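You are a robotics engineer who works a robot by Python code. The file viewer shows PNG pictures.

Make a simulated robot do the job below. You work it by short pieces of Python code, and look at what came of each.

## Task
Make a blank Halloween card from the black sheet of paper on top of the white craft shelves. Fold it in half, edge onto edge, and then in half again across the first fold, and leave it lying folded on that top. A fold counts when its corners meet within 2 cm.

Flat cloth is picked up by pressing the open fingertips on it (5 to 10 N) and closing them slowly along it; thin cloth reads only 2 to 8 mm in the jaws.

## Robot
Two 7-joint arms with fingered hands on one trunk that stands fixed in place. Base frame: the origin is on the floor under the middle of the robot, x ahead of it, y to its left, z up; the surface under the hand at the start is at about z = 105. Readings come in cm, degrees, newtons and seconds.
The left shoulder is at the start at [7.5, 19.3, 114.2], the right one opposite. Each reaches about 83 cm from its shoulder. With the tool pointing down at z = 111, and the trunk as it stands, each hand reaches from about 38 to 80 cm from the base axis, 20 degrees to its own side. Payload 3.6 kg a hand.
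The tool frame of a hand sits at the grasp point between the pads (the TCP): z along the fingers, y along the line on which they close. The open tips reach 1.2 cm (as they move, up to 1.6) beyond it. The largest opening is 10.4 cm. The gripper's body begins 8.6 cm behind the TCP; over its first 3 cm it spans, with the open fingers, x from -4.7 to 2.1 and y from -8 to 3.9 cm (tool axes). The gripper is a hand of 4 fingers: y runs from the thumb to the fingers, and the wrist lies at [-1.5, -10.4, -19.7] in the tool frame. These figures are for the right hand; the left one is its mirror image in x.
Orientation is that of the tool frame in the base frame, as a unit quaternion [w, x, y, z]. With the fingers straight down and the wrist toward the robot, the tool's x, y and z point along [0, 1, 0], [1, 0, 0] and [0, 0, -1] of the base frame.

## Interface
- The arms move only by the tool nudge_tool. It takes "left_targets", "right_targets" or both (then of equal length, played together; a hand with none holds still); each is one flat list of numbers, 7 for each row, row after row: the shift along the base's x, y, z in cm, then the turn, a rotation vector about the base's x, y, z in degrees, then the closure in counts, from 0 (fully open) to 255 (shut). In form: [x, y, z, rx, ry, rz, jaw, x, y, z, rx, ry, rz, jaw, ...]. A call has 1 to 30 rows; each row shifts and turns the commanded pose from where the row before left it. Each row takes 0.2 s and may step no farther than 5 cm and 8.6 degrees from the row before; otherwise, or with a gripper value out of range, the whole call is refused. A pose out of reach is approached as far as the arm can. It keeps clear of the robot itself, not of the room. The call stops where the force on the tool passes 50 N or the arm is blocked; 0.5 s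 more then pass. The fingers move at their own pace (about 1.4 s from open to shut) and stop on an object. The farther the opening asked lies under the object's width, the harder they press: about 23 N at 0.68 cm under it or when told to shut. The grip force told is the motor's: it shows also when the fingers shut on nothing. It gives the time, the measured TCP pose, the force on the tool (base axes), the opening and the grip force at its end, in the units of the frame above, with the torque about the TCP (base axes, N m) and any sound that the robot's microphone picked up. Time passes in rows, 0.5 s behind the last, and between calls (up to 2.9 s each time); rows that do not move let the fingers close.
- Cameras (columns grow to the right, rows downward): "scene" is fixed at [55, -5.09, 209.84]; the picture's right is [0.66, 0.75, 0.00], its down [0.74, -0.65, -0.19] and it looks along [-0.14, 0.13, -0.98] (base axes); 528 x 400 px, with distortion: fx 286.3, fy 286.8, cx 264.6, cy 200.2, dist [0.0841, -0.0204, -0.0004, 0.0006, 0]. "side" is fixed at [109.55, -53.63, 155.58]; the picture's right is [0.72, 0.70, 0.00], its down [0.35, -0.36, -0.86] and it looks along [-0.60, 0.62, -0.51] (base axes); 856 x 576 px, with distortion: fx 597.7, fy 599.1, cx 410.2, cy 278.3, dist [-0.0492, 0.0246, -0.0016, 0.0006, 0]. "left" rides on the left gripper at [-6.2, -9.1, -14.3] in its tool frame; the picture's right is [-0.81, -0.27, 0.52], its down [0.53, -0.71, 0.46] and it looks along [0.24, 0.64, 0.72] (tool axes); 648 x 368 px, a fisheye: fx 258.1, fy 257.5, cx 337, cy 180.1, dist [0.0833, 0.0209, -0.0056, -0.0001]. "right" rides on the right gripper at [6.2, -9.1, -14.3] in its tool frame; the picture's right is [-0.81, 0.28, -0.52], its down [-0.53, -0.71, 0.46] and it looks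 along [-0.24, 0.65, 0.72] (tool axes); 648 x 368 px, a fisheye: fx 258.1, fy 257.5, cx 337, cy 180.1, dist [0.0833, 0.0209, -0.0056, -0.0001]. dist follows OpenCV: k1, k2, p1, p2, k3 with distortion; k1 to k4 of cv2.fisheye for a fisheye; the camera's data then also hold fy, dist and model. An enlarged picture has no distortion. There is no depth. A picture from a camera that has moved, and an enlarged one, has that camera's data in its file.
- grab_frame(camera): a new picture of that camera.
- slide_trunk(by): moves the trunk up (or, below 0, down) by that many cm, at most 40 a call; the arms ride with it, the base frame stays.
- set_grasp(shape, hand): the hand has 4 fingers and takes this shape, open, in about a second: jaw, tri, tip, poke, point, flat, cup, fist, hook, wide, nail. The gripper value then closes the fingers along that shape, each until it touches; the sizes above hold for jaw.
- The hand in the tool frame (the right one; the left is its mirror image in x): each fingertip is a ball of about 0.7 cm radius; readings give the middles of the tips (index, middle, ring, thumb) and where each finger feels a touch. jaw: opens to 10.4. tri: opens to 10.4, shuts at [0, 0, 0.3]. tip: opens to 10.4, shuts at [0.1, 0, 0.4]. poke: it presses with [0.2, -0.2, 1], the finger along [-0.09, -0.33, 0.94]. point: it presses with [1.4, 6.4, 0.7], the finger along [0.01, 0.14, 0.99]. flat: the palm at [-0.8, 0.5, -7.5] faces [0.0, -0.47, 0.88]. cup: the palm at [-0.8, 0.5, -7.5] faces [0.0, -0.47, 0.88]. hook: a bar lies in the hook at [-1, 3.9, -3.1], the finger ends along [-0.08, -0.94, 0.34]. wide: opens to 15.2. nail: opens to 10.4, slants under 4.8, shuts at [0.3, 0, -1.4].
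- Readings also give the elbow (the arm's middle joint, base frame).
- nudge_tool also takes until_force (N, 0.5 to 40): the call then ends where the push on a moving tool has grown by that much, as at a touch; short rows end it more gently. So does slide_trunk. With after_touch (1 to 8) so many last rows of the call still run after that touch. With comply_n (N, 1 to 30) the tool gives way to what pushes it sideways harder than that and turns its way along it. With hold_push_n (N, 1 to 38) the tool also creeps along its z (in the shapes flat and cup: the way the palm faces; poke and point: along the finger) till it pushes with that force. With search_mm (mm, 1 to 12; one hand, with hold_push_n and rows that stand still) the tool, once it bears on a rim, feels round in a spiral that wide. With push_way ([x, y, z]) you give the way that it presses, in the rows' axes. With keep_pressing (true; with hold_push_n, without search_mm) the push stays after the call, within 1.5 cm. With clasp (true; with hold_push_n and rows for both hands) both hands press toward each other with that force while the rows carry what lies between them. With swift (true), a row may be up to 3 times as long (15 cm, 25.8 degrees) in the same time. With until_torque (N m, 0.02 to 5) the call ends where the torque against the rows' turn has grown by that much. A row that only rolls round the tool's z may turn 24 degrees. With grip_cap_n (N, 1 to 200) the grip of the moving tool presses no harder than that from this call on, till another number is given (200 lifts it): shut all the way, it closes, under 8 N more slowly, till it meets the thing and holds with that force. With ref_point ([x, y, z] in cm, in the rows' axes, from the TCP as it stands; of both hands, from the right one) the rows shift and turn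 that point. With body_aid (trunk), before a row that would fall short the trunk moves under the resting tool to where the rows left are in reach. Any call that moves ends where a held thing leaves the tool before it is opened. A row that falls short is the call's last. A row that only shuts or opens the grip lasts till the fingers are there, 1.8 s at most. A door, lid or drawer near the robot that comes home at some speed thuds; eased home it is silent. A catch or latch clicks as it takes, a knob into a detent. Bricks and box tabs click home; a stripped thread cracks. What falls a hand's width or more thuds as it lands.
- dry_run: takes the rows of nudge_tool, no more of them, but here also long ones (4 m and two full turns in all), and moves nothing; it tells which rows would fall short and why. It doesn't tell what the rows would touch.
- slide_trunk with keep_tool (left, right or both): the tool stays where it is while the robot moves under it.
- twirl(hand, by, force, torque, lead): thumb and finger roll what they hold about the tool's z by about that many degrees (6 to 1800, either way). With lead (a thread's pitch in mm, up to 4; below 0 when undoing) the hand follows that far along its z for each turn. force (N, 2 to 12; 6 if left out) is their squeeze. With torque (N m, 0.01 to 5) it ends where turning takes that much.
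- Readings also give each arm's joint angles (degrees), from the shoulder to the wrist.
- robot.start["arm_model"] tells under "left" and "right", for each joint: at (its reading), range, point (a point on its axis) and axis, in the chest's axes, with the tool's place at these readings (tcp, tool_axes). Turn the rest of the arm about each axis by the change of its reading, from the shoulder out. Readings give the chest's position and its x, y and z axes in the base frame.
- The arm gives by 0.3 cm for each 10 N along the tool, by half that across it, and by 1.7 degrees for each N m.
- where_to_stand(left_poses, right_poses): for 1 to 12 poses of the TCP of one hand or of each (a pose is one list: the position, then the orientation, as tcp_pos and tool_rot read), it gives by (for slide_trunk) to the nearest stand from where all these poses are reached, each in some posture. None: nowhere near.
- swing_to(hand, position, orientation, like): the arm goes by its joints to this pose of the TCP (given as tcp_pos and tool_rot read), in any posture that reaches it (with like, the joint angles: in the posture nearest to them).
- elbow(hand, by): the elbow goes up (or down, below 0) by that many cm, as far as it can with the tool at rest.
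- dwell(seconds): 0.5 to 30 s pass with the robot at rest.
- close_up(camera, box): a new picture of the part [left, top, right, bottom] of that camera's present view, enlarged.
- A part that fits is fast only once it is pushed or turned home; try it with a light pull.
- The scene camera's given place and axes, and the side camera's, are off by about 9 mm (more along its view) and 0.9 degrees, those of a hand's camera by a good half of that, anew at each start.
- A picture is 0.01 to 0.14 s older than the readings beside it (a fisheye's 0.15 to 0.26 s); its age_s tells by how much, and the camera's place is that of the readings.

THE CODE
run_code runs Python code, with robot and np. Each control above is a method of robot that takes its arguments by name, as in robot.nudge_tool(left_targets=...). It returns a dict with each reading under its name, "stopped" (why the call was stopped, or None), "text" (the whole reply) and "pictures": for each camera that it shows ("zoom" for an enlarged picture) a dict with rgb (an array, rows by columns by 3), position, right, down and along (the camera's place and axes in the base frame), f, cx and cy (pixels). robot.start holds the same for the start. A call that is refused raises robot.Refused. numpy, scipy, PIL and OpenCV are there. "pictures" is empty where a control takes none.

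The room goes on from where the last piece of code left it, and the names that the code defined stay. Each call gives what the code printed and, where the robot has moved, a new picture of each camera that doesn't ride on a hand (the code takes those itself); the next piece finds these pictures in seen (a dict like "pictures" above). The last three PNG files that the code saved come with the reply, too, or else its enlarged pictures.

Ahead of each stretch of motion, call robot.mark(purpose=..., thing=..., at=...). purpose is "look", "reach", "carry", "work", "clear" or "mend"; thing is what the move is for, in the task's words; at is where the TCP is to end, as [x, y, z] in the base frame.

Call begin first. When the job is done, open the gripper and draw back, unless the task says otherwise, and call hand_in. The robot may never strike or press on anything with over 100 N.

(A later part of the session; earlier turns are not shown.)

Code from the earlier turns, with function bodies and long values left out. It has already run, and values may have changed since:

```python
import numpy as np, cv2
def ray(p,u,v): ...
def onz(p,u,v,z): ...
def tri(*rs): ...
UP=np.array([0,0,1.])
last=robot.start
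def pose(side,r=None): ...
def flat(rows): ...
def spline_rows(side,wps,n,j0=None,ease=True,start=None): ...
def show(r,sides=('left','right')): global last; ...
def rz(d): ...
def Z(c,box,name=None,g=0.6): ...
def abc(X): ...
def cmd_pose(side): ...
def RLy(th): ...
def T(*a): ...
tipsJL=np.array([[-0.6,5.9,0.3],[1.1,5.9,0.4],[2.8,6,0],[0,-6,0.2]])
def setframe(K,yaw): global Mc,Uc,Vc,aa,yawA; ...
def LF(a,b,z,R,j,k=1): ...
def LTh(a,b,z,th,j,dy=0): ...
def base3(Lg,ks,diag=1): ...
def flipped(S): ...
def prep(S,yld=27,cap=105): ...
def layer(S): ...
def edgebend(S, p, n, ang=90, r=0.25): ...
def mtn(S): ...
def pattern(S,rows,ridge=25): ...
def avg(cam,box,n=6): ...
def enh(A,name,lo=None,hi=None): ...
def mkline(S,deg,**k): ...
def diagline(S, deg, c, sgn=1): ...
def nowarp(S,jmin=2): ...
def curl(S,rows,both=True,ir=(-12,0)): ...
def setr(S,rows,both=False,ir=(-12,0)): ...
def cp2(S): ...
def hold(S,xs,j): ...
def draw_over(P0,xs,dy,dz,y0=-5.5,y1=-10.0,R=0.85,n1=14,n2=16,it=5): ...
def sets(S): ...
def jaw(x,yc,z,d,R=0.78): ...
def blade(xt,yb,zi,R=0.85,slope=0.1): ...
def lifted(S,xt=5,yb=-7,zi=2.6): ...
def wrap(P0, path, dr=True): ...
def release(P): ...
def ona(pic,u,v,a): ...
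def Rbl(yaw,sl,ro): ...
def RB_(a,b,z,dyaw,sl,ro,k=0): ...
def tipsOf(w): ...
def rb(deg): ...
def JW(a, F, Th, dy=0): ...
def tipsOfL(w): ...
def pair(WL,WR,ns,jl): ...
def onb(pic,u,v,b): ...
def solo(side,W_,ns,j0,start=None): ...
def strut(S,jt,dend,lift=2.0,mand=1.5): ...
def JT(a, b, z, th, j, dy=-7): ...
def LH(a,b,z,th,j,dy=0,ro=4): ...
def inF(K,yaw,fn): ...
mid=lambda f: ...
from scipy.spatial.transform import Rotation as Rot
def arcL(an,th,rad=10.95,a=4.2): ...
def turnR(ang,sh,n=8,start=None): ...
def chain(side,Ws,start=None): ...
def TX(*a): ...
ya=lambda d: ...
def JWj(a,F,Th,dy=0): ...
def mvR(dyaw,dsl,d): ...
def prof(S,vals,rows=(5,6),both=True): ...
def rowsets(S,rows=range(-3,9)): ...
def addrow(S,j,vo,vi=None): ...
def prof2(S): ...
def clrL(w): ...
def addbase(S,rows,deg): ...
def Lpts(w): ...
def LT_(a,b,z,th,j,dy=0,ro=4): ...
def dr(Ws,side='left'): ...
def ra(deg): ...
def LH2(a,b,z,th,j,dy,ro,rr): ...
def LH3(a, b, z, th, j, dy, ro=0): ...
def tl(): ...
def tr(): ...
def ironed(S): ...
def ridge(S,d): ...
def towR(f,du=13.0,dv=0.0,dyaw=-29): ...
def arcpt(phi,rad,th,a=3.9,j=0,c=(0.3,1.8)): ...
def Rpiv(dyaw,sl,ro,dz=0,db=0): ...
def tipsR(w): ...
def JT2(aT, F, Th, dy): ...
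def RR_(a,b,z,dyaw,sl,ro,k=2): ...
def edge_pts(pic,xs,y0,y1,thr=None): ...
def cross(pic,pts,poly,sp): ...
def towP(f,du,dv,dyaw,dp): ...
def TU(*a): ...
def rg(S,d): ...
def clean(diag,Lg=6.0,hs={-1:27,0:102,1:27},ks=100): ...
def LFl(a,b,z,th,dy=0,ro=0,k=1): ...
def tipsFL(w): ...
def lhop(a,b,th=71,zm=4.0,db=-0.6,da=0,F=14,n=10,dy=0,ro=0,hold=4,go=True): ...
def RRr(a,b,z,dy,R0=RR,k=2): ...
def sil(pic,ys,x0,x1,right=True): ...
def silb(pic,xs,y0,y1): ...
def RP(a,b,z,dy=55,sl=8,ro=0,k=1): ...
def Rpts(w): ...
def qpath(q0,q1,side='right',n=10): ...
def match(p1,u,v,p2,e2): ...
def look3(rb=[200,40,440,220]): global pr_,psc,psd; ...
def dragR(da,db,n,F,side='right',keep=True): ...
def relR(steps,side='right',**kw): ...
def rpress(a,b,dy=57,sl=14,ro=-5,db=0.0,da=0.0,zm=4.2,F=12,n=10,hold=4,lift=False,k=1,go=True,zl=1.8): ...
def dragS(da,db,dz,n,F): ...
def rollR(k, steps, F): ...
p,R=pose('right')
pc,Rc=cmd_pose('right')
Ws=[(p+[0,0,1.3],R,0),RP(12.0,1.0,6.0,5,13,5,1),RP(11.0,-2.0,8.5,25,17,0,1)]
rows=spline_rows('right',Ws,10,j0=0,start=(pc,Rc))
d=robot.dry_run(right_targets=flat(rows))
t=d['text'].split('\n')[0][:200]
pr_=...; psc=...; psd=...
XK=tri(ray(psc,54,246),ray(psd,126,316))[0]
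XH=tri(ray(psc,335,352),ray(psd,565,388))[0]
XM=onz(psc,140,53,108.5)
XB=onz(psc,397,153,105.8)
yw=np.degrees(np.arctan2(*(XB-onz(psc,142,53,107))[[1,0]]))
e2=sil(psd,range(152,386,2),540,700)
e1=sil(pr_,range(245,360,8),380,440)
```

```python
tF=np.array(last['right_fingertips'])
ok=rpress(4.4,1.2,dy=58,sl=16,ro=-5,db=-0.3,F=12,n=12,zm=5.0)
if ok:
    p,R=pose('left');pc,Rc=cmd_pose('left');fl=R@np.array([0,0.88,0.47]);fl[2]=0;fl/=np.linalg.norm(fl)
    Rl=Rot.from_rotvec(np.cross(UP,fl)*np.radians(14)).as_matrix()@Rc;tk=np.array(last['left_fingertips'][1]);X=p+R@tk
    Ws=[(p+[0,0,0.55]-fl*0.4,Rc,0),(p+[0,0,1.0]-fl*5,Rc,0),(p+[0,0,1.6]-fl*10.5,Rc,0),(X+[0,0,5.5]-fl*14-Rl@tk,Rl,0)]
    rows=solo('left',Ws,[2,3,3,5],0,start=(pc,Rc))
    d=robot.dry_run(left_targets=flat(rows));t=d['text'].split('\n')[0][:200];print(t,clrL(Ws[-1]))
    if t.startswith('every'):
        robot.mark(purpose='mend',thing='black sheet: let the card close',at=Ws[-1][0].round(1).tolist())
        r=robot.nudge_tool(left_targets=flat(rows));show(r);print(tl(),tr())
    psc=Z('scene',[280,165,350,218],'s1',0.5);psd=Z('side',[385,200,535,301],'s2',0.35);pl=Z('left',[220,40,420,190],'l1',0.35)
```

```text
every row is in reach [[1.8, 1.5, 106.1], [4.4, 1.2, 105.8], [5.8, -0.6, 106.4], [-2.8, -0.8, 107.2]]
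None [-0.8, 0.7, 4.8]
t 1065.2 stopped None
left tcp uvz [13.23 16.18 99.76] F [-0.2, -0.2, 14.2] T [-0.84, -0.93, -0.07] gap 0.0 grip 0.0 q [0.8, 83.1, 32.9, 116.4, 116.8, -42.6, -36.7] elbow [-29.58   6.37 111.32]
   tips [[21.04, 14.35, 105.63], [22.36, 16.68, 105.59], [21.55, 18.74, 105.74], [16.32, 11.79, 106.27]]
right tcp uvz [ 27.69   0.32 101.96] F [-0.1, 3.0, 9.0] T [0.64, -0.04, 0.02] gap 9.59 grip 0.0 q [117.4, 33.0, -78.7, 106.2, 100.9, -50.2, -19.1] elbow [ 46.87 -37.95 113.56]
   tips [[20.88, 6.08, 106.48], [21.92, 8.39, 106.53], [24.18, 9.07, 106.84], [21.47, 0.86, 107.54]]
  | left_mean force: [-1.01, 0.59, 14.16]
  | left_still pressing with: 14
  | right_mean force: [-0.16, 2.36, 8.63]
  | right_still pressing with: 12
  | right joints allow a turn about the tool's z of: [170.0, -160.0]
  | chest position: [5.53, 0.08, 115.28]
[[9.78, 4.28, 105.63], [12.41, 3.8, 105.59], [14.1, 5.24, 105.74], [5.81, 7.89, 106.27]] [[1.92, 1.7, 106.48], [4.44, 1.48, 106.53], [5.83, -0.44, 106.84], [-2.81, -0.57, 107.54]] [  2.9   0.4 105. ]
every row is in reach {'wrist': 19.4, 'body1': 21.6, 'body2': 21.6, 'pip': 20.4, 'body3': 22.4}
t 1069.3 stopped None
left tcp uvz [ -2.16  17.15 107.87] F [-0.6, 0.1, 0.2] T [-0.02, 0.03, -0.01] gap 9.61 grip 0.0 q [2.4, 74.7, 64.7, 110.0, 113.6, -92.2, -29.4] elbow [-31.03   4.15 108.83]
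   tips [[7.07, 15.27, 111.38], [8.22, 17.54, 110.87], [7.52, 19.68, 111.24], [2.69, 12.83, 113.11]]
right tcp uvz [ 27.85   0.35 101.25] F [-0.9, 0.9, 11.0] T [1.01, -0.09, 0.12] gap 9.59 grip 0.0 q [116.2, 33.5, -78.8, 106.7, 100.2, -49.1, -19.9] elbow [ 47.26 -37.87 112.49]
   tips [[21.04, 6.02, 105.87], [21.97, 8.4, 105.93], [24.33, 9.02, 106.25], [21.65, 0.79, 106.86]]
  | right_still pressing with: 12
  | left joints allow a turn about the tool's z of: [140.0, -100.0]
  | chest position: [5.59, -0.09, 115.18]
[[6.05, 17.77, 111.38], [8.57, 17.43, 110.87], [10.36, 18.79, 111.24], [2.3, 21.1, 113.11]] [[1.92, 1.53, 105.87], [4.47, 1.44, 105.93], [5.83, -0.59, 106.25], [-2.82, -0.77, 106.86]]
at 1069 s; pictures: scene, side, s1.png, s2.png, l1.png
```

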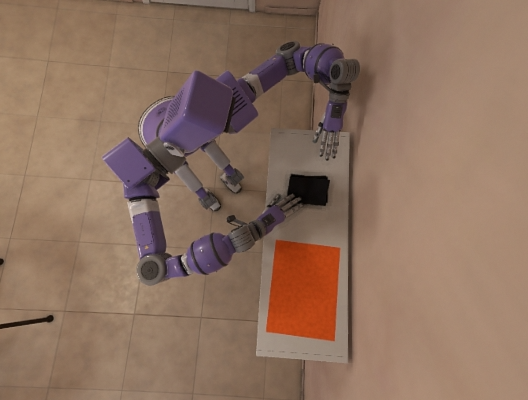

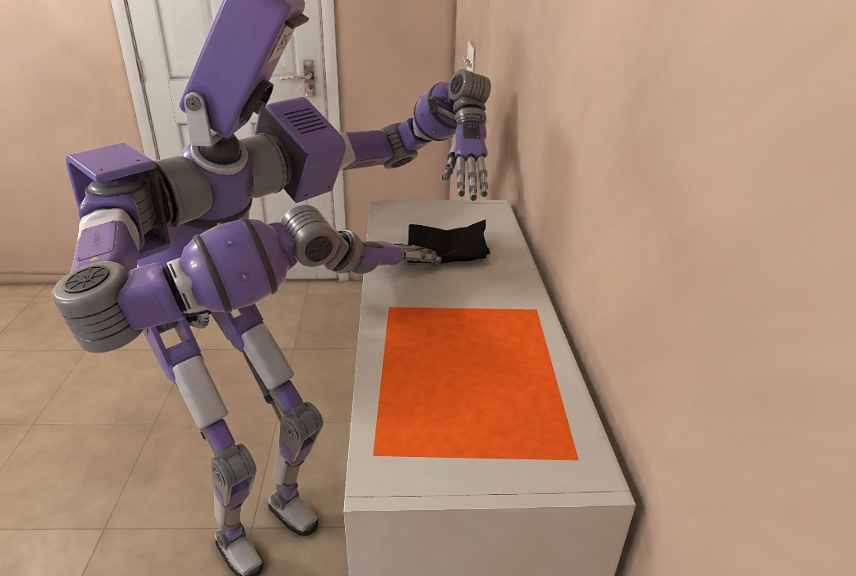

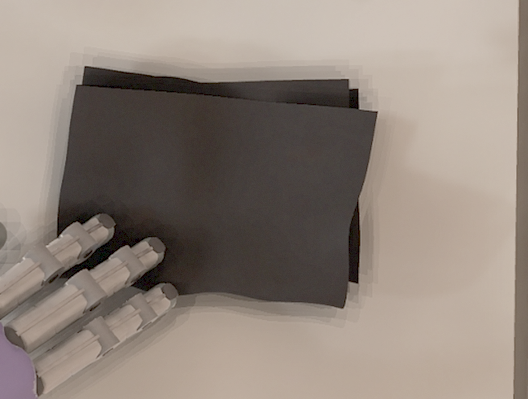

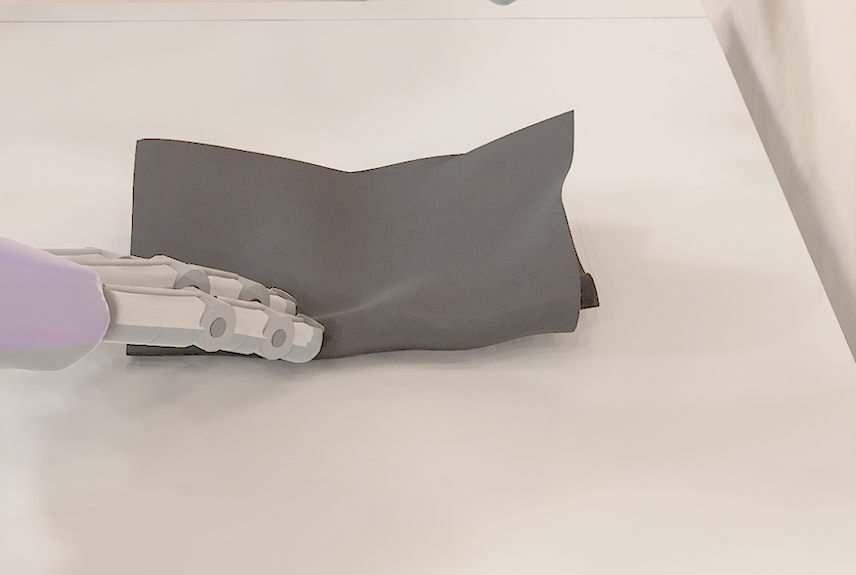

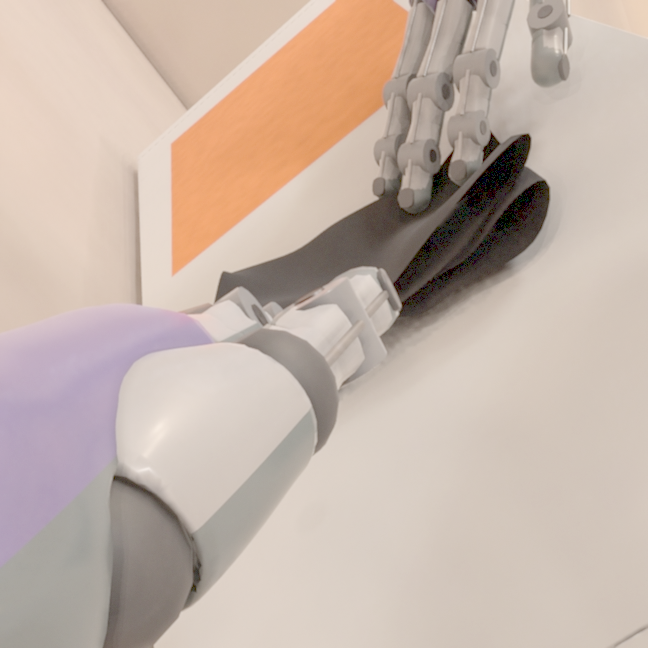

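```python
XH=tri(ray(psc,343,308),ray(psd,575,331))[0];XK=tri(ray(psc,58,285),ray(psd,126,355))[0]
XM2=onz(psc,85,66,107.3);XB=onz(psc,358,89,106.0)
yw=np.degrees(np.arctan2(*(XB-XM2)[[1,0]]));print(yw,np.degrees(np.arctan2(*(XH-XK)[[1,0]])))
setframe(XK[:2],yw)
print('D',T((psc,378,111),(psd,574,110)),'B',abc(XB).round(1),'A',abc(onz(psc,348,79,106.5)).round(1),'M2',T((psc,85,66),(pl,547,182)),'M1',T((psc,76,85),(psd,137,141)),'H',abc(XH).round(1),'Hin',T((psc,358,283),(psd,599,306)),tr())
e2=sil(psd,range(112,330,2),500,583);e1=sil(psc,list(range(114,200,8)),330,400)
for u,v in e1: print(match(psc,u,v,psd,e2))
psd2=Z('side',[455,215,510,265],'s2',0.28);pr_=Z('right',[280,60,480,210],'r1',0.35)
```

```text
45.34588597037969 43.48212642586565
D ([14.6, 8.5, 109.6], [0.04, 0.04]) B [ 14.4  10.5 106. ] A [ 13.8  10.9 106.5] M2 ([0.8, 10.6, 107.1], [0.14, 0.14]) M1 ([0.4, 9.3, 108.4], [0.01, 0.01]) H [ 13.7  -0.4 106.4] Hin ([14.4, 0.8, 106.6], [0.03, 0.03]) [[2.16, 2.74, 105.87], [4.57, 1.89, 105.93], [5.26, -0.45, 106.25], [-3.05, 1.95, 106.86]]
([14.5, 8.3, 109.6], 0.03)
([14.4, 7.9, 109.8], 0.02)
([14.4, 7.5, 110.0], 0.01)
([14.3, 7.0, 110.3], 0.0)
([14.2, 6.6, 110.3], 0.0)
([14.2, 6.2, 110.3], 0.0)
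([14.1, 5.9, 110.2], 0.0)
([14.1, 5.5, 110.0], 0.0)
([14.0, 5.2, 109.8], 0.0)
([13.9, 4.8, 109.7], 0.0)
([13.8, 4.4, 109.6], 0.01)
at 1069 s; pictures: s2.png, r1.png
```

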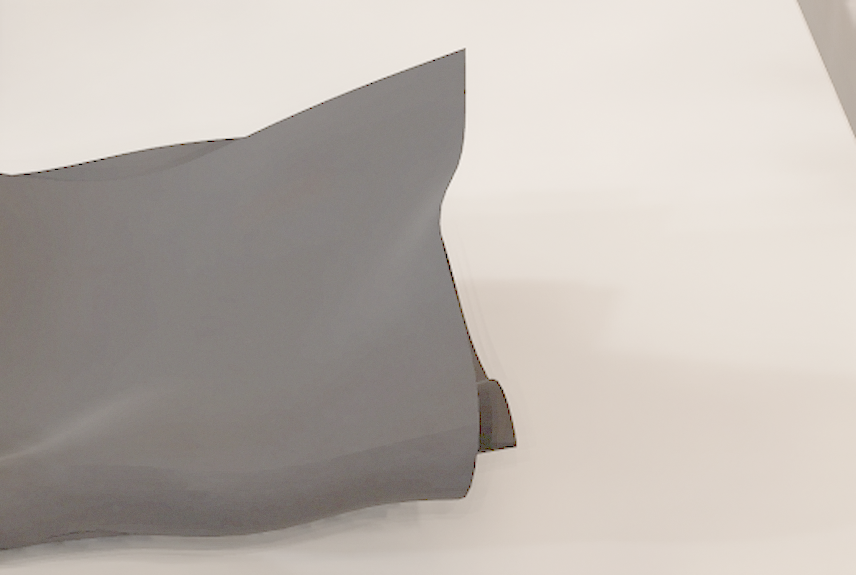

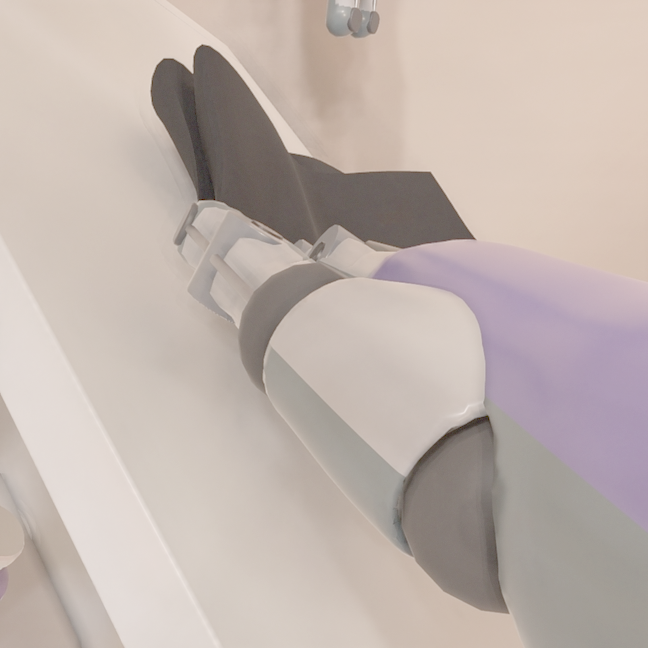

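```python
p,R=pose('right');pc,Rc=cmd_pose('right')
Ws=[(p+[0,0,1.5],R,0),RP(6,-0.5,6.0,42,18,0,1),RP(8.5,-2.5,10,42,22,0,1)]
rows=spline_rows('right',Ws,8,j0=0,start=(pc,Rc))
d=robot.dry_run(right_targets=flat(rows));t=d['text'].split('\n')[0][:200];print(t)
if t.startswith('every'):
    robot.mark(purpose='mend',thing='black sheet: let the card settle',at=Ws[-1][0].round(1).tolist())
    r=robot.nudge_tool(right_targets=flat(rows));show(r,('right',));print(tl(),tr())
    psc=Z('scene',[280,165,350,218],'s1',0.5);psd=Z('side',[385,200,535,301],'s2',0.35);pr_=Z('right',[230,70,410,205],'r1',0.35)
```

```text
every row is in reach
t 1072.1 stopped None
right tcp uvz [ 32.44   3.3  112.48] F [0.2, -0.8, -0.4] T [0.03, 0.03, -0.01] gap 9.59 grip 0.0 q [131.7, 19.7, -75.0, 76.1, 115.5, -74.6, -27.2] elbow [ 43.95 -31.4  121.02]
   tips [[25.42, 9.73, 115.51], [26.6, 11.99, 115.17], [28.78, 12.79, 115.46], [26.0, 4.86, 117.6]]
  | right joints allow a turn about the tool's z of: [180.0, -50.0]
  | chest position: [5.8, 0.03, 115.15]
[[10.92, 16.94, 111.33], [13.23, 15.87, 110.82], [15.35, 16.64, 111.19], [8.33, 21.24, 113.06]] [[6.01, -1.52, 115.51], [8.31, -2.62, 115.17], [9.19, -4.77, 115.46], [1.17, -2.26, 117.6]]
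at 1072 s; pictures: scene, side, s1.png, s2.png, r1.png
```

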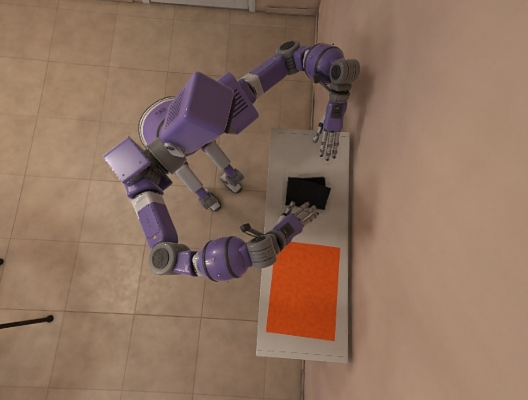

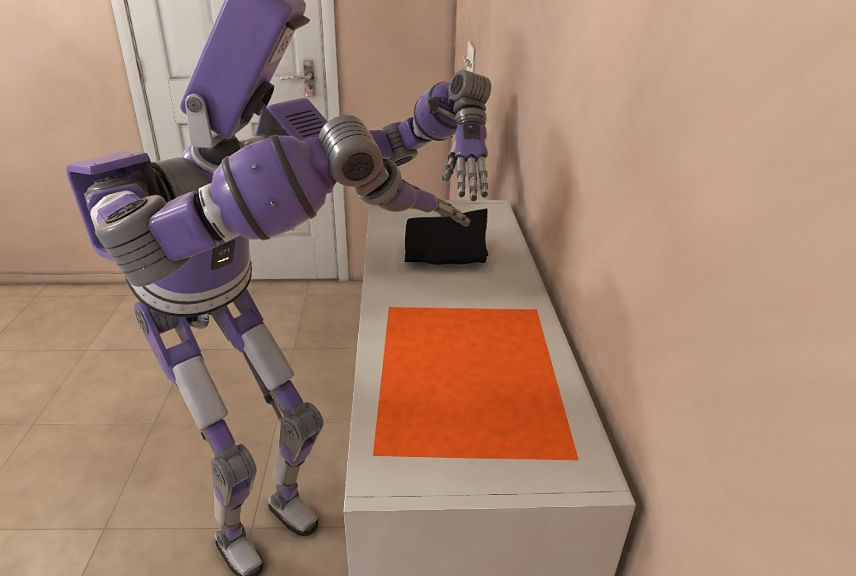

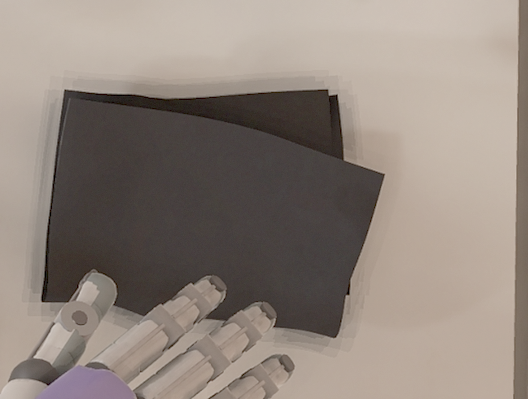

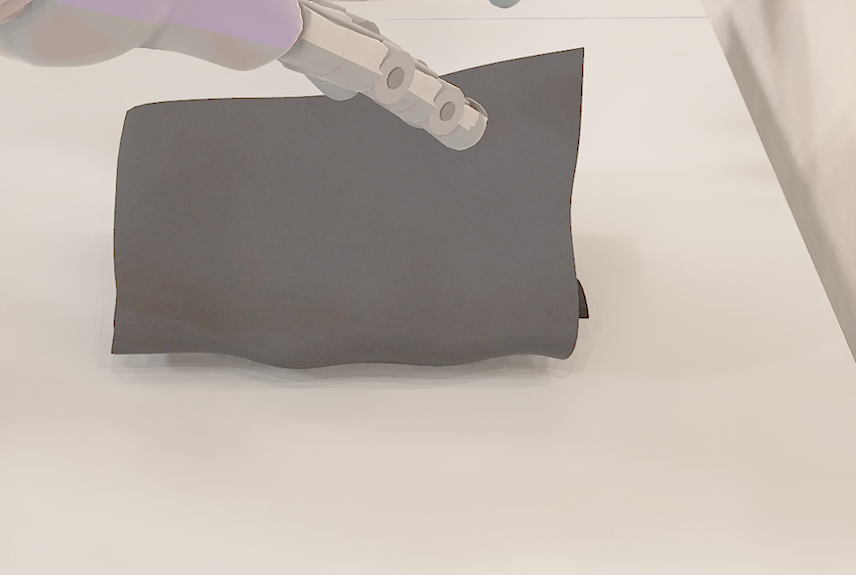

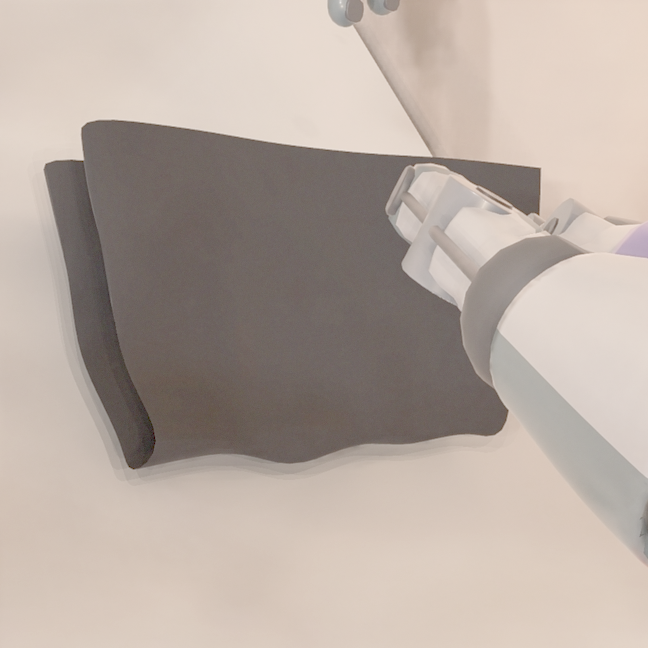

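```python
XH=tri(ray(psc,334,337),ray(psd,566,359))[0];XK=tri(ray(psc,41,302),ray(psd,111,353))[0]
XM2=onz(psc,65,90,107.0);XB=onz(psc,337,95,106.0)
yw=np.degrees(np.arctan2(*(XB-XM2)[[1,0]]));print(yw,np.degrees(np.arctan2(*(XH-XK)[[1,0]])))
setframe(XK[:2],yw)
print('D',T((psc,385,174),(psd,583,47)),T((psc,385,174),(pr_,540,168)),'B',abc(XB).round(1),'A',abc(onz(psc,328,90,106.5)).round(1),'M2',T((psc,65,90),(pr_,46,163)),'M1',T((psc,70,98),(psd,128,108)),'H',abc(XH).round(1),'K',abc(XK).round(1),'Hin',T((psc,349,295),(psd,588,318)))
e2=sil(psd,range(49,358,2),520,580);e1=sil(psc,list(range(178,336,10)),320,400)
print([ona(psd,u,v,14.0+0.6*(358-v)/311) for u,v in e2[::12]])
pl=Z('left',[250,50,410,170],'l1',0.35)
```

```text
48.82047473537365 41.8085945977118
D ([15.0, 4.6, 113.6], [0.08, 0.08]) ([15.1, 4.4, 113.8], [0.11, 0.11]) B [ 14.7  10.3 106. ] A [ 14.1  10.4 106.5] M2 ([1.3, 10.1, 107.5], [0.12, 0.12]) M1 ([1.3, 9.1, 110.1], [0.01, 0.01]) H [ 13.8  -1.7 106.2] K [  0.    0.  106.1] Hin ([14.7, 0.3, 106.5], [0.04, 0.04])
[[14.6, 3.7, 114.0], [14.5, 3.2, 113.3], [14.5, 2.8, 112.7], [14.5, 2.4, 112.1], [14.4, 2.0, 111.5], [14.4, 2.0, 110.7], [14.3, 2.1, 109.9], [14.3, 1.8, 109.2], [14.2, 1.2, 108.7], [14.2, 0.4, 108.3], [14.1, -0.6, 107.9], [14.1, -1.0, 107.3], [14.0, -1.2, 106.6]]
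at 1072 s; pictures: l1.png
```

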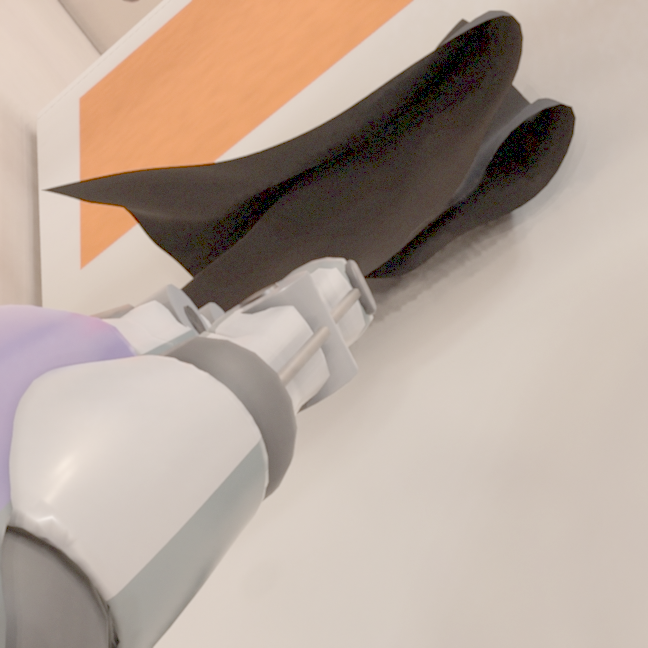

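```python
print(tipsJL)
e2=np.array([(u,v) for u,v in [(400+k*183/90,92-k*45/90) for k in range(91)]])
def silt(pic,xs,y0,y1):
    g=pic['rgb'].astype(float).mean(2);out=[]
    for x in xs:
        col=g[y0:y1,x];lo=np.percentile(col,5);t=lo+0.35*(col.max()-lo);out.append((x,y0+np.argmax(col<t)-0.5))
    return np.array(out)
e2=silt(psd,range(446,583,2),30,110)
for u,v in ((300,143),(320,151),(340,158),(360,165)): print(match(psc,u,v,psd,e2))
def LJ(a,b,z,j,th=87.5,dy=0,ro=3,k=1): return LF(a,b,105+z,rb(ro)@rz(dy)@RLy(th),j,k)
WL=[LJ(12.9,9,12,120),LJ(12.9,3.4,10.3,190),LJ(12.9,3.9,7.5,190),LJ(12.9,5.2,5.0,190),LJ(12.9,6.0,3.0,190),LJ(12.9,6.3,1.6,190)]
for w in WL: print(tipsOfL(w),clrL(w))
print(dr(WL))
```

```text
[[-0.6  5.9  0.3]
 [ 1.1  5.9  0.4]
 [ 2.8  6.   0. ]
 [ 0.  -6.   0.2]]
([11.6, 6.4, 112.2], 0.02)
([12.4, 5.9, 112.6], 0.01)
([13.2, 5.5, 113.0], 0.01)
([14.1, 5.1, 113.3], 0.02)
[[11.2, 9.0, 117.2], [12.9, 9.0, 117.0], [14.6, 8.9, 117.3], [11.8, 16.0, 117.0]] {'wrist': 16.8, 'body1': 19.8, 'body2': 20.0, 'pip': 18.8, 'body3': 19.6}
[[11.2, 3.4, 115.5], [12.9, 3.4, 115.3], [14.6, 3.3, 115.6], [11.8, 7.6, 115.4]] {'wrist': 17.0, 'body1': 20.0, 'body2': 20.2, 'pip': 18.9, 'body3': 19.8}
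[[11.2, 3.9, 112.7], [12.9, 3.9, 112.5], [14.6, 3.8, 112.8], [11.8, 8.1, 112.6]] {'wrist': 17.0, 'body1': 20.0, 'body2': 20.1, 'pip': 18.9, 'body3': 19.8}
[[11.2, 5.2, 110.2], [12.9, 5.2, 110.0], [14.6, 5.1, 110.3], [11.8, 9.4, 110.1]] {'wrist': 16.9, 'body1': 20.0, 'body2': 20.1, 'pip': 18.9, 'body3': 19.8}
[[11.2, 6.0, 108.2], [12.9, 6.0, 108.0], [14.6, 5.9, 108.3], [11.8, 10.2, 108.1]] {'wrist': 16.9, 'body1': 19.9, 'body2': 20.1, 'pip': 18.8, 'body3': 19.7}
[[11.2, 6.3, 106.8], [12.9, 6.3, 106.6], [14.6, 6.2, 106.9], [11.8, 10.5, 106.7]] {'wrist': 16.9, 'body1': 19.9, 'body2': 20.1, 'pip': 18.8, 'body3': 19.7}
every row is in reach
at 1072 s; pictures: scene, side
```

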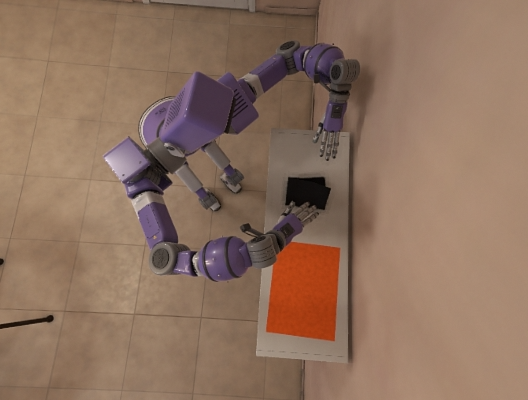

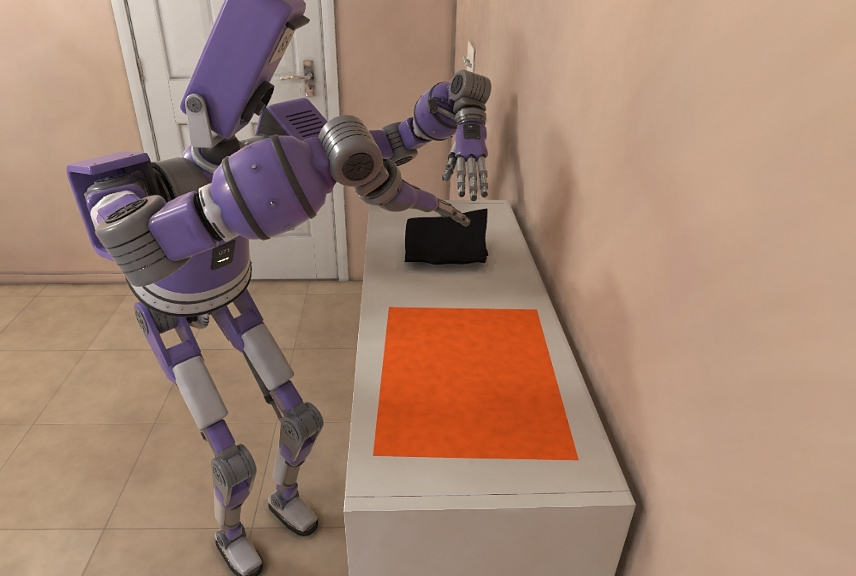

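```python
import inspect
p1=Z('side',[385,200,535,301],'a1.png')
p2=Z('scene',[280,165,350,218],'a2.png')
p3=Z('left',[150,30,510,230],'a3.png')
print(tl(),tr())
```

```text
[[12.64, 17.19, 111.33], [14.87, 15.98, 110.82], [17.03, 16.62, 111.19], [10.31, 21.64, 113.06]] [[6.62, -0.94, 115.51], [8.85, -2.17, 115.17], [9.59, -4.37, 115.46], [1.73, -1.39, 117.6]]
at 1072 s; pictures: a1.png.png, a2.png.png, a3.png.png
```

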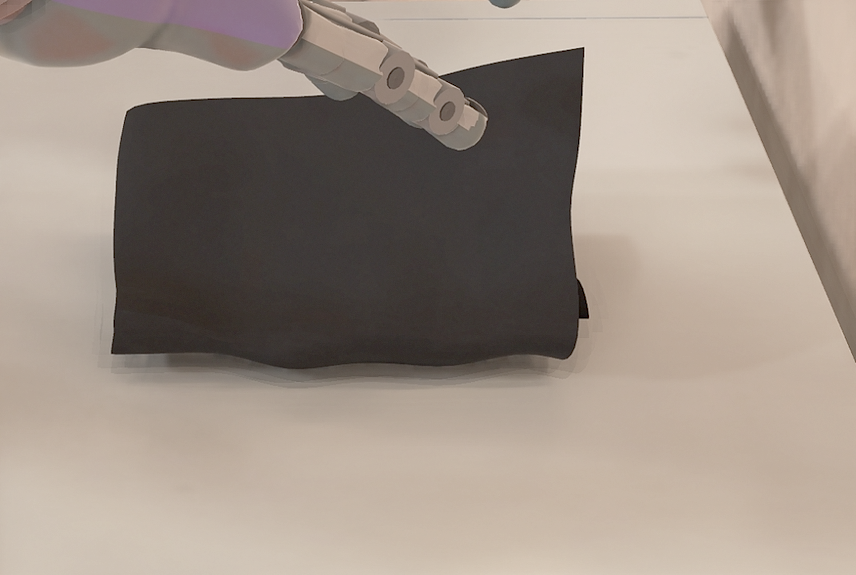

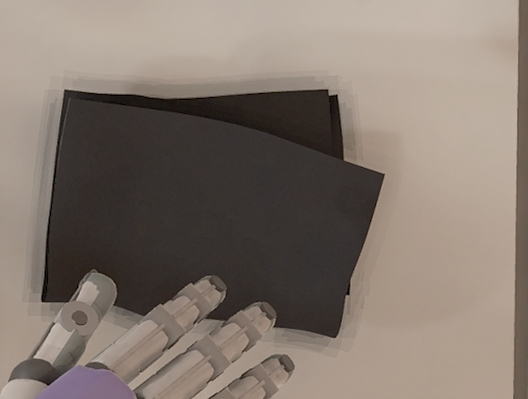

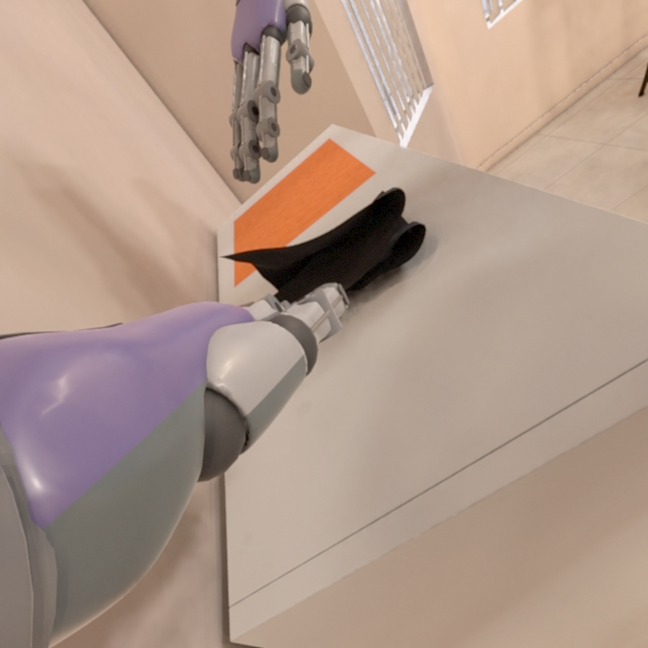

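```python
p,R=pose('left');print(abc(p).round(1))
print([ (abc(w[0]).round(1),w[2]) for w in WL])
print([clrL(w) for w in WL])
```

```text
[ 14.8  26.4 107.8]
[(array([ 11.8,  12.5, 117.3]), 120), (array([ 11.8,   5.4, 115.7]), 190), (array([ 11.8,   5.9, 112.9]), 190), (array([ 11.8,   7.2, 110.4]), 190), (array([ 11.8,   8. , 108.4]), 190), (array([ 11.8,   8.3, 107. ]), 190)]
[{'wrist': 16.8, 'body1': 19.8, 'body2': 20.0, 'pip': 18.8, 'body3': 19.6}, {'wrist': 17.0, 'body1': 20.0, 'body2': 20.2, 'pip': 18.9, 'body3': 19.8}, {'wrist': 17.0, 'body1': 20.0, 'body2': 20.1, 'pip': 18.9, 'body3': 19.8}, {'wrist': 16.9, 'body1': 20.0, 'body2': 20.1, 'pip': 18.9, 'body3': 19.8}, {'wrist': 16.9, 'body1': 19.9, 'body2': 20.1, 'pip': 18.8, 'body3': 19.7}, {'wrist': 16.9, 'body1': 19.9, 'body2': 20.1, 'pip': 18.8, 'body3': 19.7}]
at 1072 s; pictures: none, as the robot has not moved
```

```python
robot.mark(purpose='mend',thing='black sheet: top layer of the card',at=WL[-1][0].round(1).tolist())
r=robot.set_grasp(shape='jaw',hand='left');show(r,('left',))
rows=spline_rows('left',WL[:4],16,j0=0)
print(robot.dry_run(left_targets=flat(rows))['text'][:200])
r=robot.nudge_tool(left_targets=flat(rows));show(r,('left',));print(tl(),tr())
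p1=Z('side',[385,200,535,301],'a1');p2=Z('scene',[280,165,350,218],'a2');p3=Z('left',[250,50,410,170],'a3')
```

```text
t 1073.0 stopped None
left tcp uvz [ -2.09  17.15 107.81] F [0.4, 0.2, 0.1] T [0.03, 0.0, 0.04] gap 9.73 grip 0.0 q [-0.3, 75.1, 67.0, 110.0, 114.3, -91.5, -29.6] elbow [-31.62   4.12 108.7 ]
   tips [[3.88, 16.13, 108.19], [4.11, 17.78, 107.98], [4.28, 19.51, 108.42], [-7.16, 16.35, 106.88]]
  | chest position: [5.8, 0.03, 115.15]
every row is in reach
left fingertips at the last pose, as now bent (base frame): [[52.6, 20.6, 110.5], [53.8, 21.9, 110.3], [55.0, 23.1, 110.6], [43.9, 28.4, 110.1]]
t 1077.6 stopped None
left tcp uvz [ 17.1   14.63 110.56] F [-0.2, 0.6, 0.2] T [0.01, -0.01, 0.01] gap 2.59 grip 0.0 q [-9.2, 110.1, 57.9, 106.7, 118.0, -62.3, -7.6] elbow [-21.61   9.83 123.1 ]
   tips [[19.27, 14.13, 110.29], [19.13, 15.79, 110.23], [19.12, 17.4, 110.53], [14.97, 14.61, 110.2]]
  | left joints allow a turn about the tool's z of: [110.0, -150.0]
  | chest position: [5.79, 0.03, 115.15]
[[11.18, 5.09, 110.29], [12.84, 5.19, 110.23], [14.45, 5.16, 110.53], [11.77, 9.38, 110.2]] [[6.63, -0.9, 115.51], [8.86, -2.13, 115.17], [9.61, -4.33, 115.46], [1.75, -1.35, 117.6]]
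at 1078 s; pictures: scene, side, a1.png, a2.png, a3.png
```

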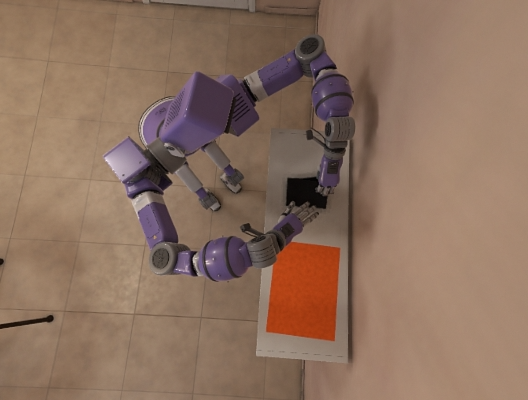

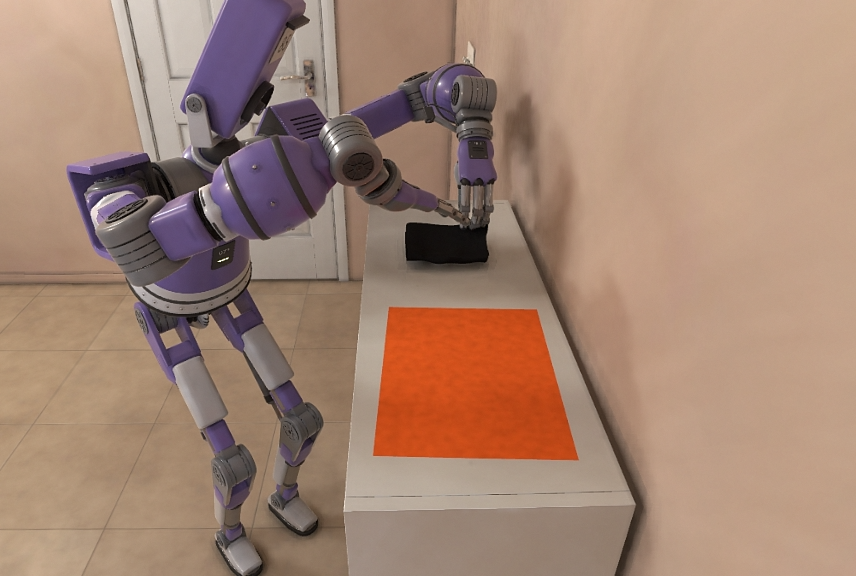

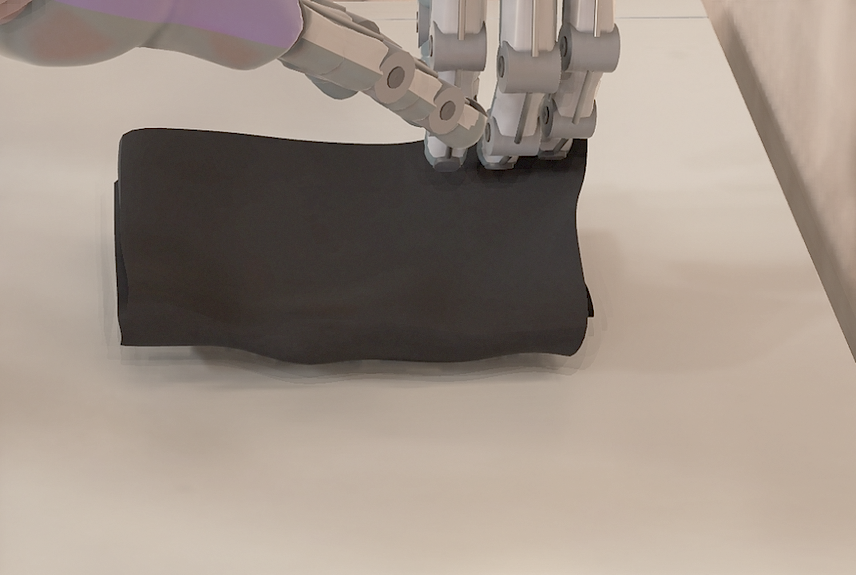

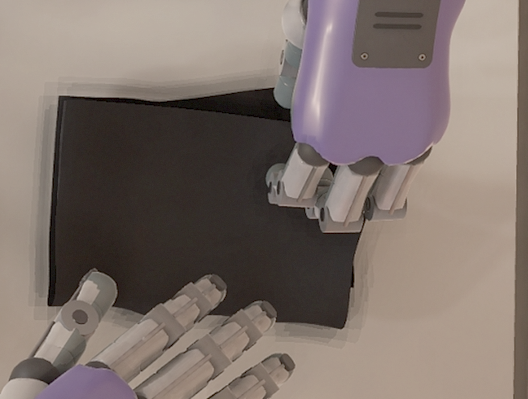

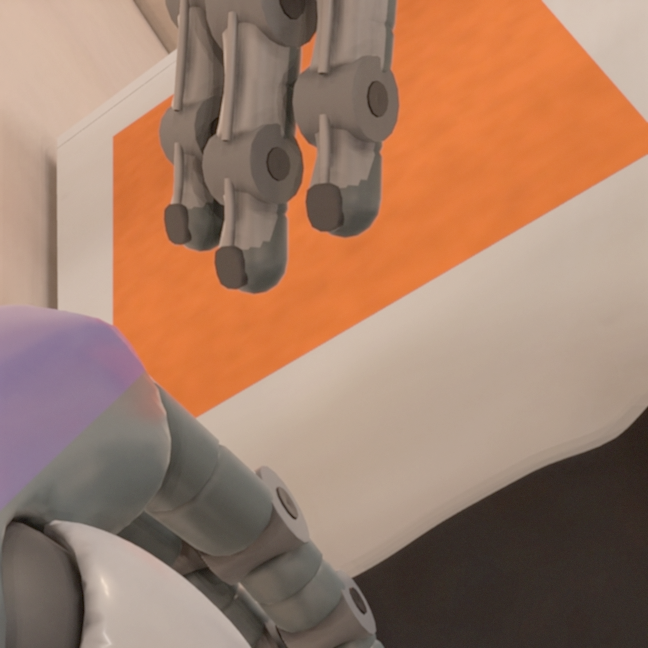

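```python
print('K',T((p1,121,345),(p2,49,305)))
print('H',T((p1,573,355),(p2,343,328)))
print('M1',T((p1,130,129),(p2,70,98)))
p3=Z('left',[290,120,500,330],'a3');p4=Z('right',[230,70,410,205],'a4');p5=Z('right',[200,40,500,280],'a5')
```

```text
K ([0.3, -0.2, 106.5], [0.07, 0.07])
H ([14.2, -1.2, 106.1], [0.28, 0.28])
M1 ([1.3, 9.3, 109.2], [0.02, 0.02])
at 1078 s; pictures: a3.png, a4.png, a5.png
```

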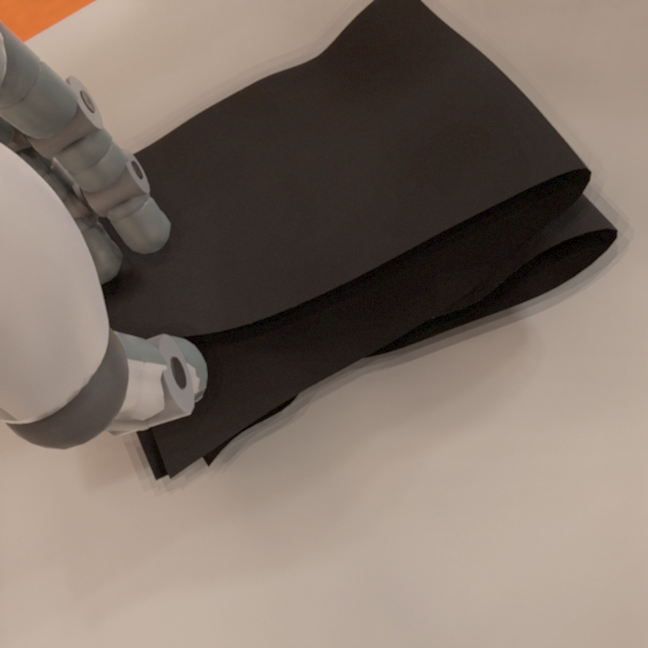

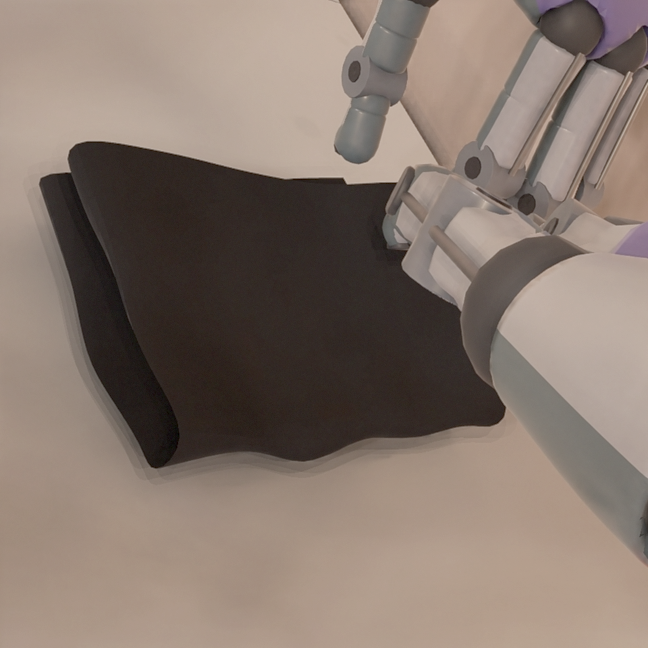

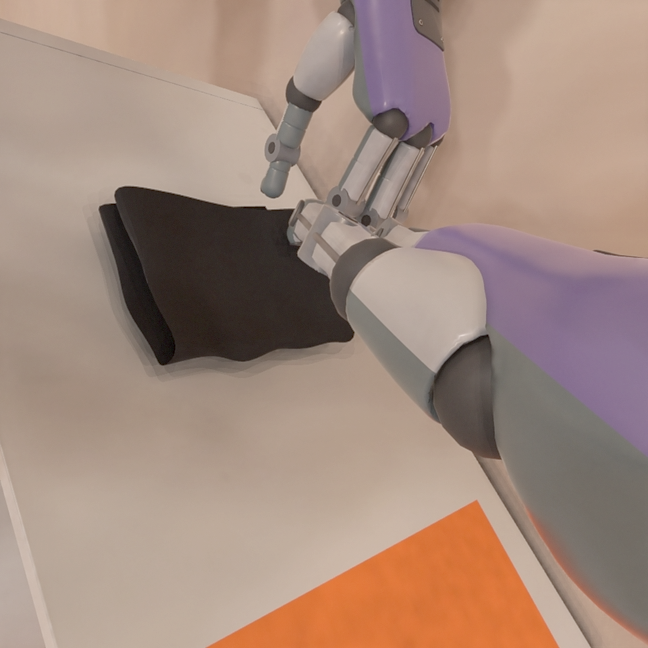

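```python
for n,(u,v),z in [('B',(157,479),106.0),('A',(168,477),106.5),('C',(208,464),105.3),('C',(208,464),105.6),('Aedge',(240,432),106.3),('Aedge',(300,393),106.2),('Aedge2',(370,354),106.2),('Dedge',(215,334),109.2),('M2',(616,235),106.8)]:
    print(n,abc(onz(p3,u,v,z)).round(1))
p3=Z('left',[315,235,405,295],'a3',g=0.5)
```

```text
B [ 14.4  10.3 106. ]
A [ 13.9  10.6 106.5]
C [ 13.   10.4 105.3]
C [ 12.9  10.5 105.6]
Aedge [ 11.5  10.3 106.3]
Aedge [  9.5  10.1 106.2]
Aedge2 [  7.3  10.  106.2]
Dedge [ 10.4   8.8 109.2]
M2 [  0.8  10.3 106.8]
at 1078 s; pictures: a3.png
```

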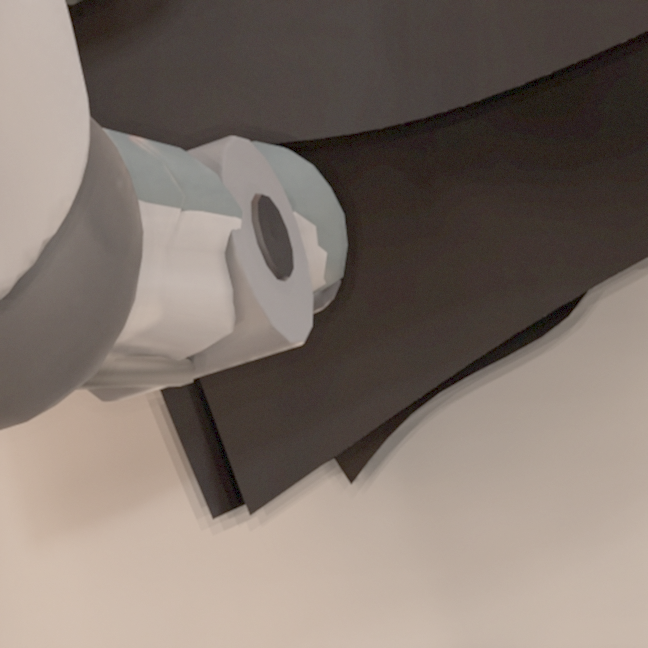

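```python
Ws=[LJ(12.9,5.7,3.3,190),LJ(12.9,5.9,2.1,190)]
rows=spline_rows('left',Ws,5,j0=190)
r=robot.nudge_tool(left_targets=flat(rows));show(r,('left',));print(tl())
p1=Z('side',[385,200,535,301],'a1');p3=Z('left',[290,120,500,330],'a3');p4=Z('right',[230,70,410,205],'a4')
```

```text
t 1079.0 stopped None
left tcp uvz [ 16.33  14.91 107.46] F [1.2, -0.6, 1.1] T [-0.02, 0.02, -0.02] gap 2.59 grip 0.1 q [-10.5, 107.0, 55.7, 109.9, 114.9, -59.5, -7.5] elbow [-22.8   10.14 121.58]
   tips [[18.51, 14.43, 107.19], [18.35, 16.08, 107.13], [18.32, 17.69, 107.44], [14.2, 14.86, 107.1]]
  | left joints allow a turn about the tool's z of: [130.0, -160.0]
  | chest position: [5.8, 0.03, 115.15]
[[11.5, 5.84, 107.19], [13.16, 5.96, 107.13], [14.76, 5.95, 107.44], [12.04, 10.14, 107.1]]
at 1079 s; pictures: scene, side, a1.png, a3.png, a4.png
```

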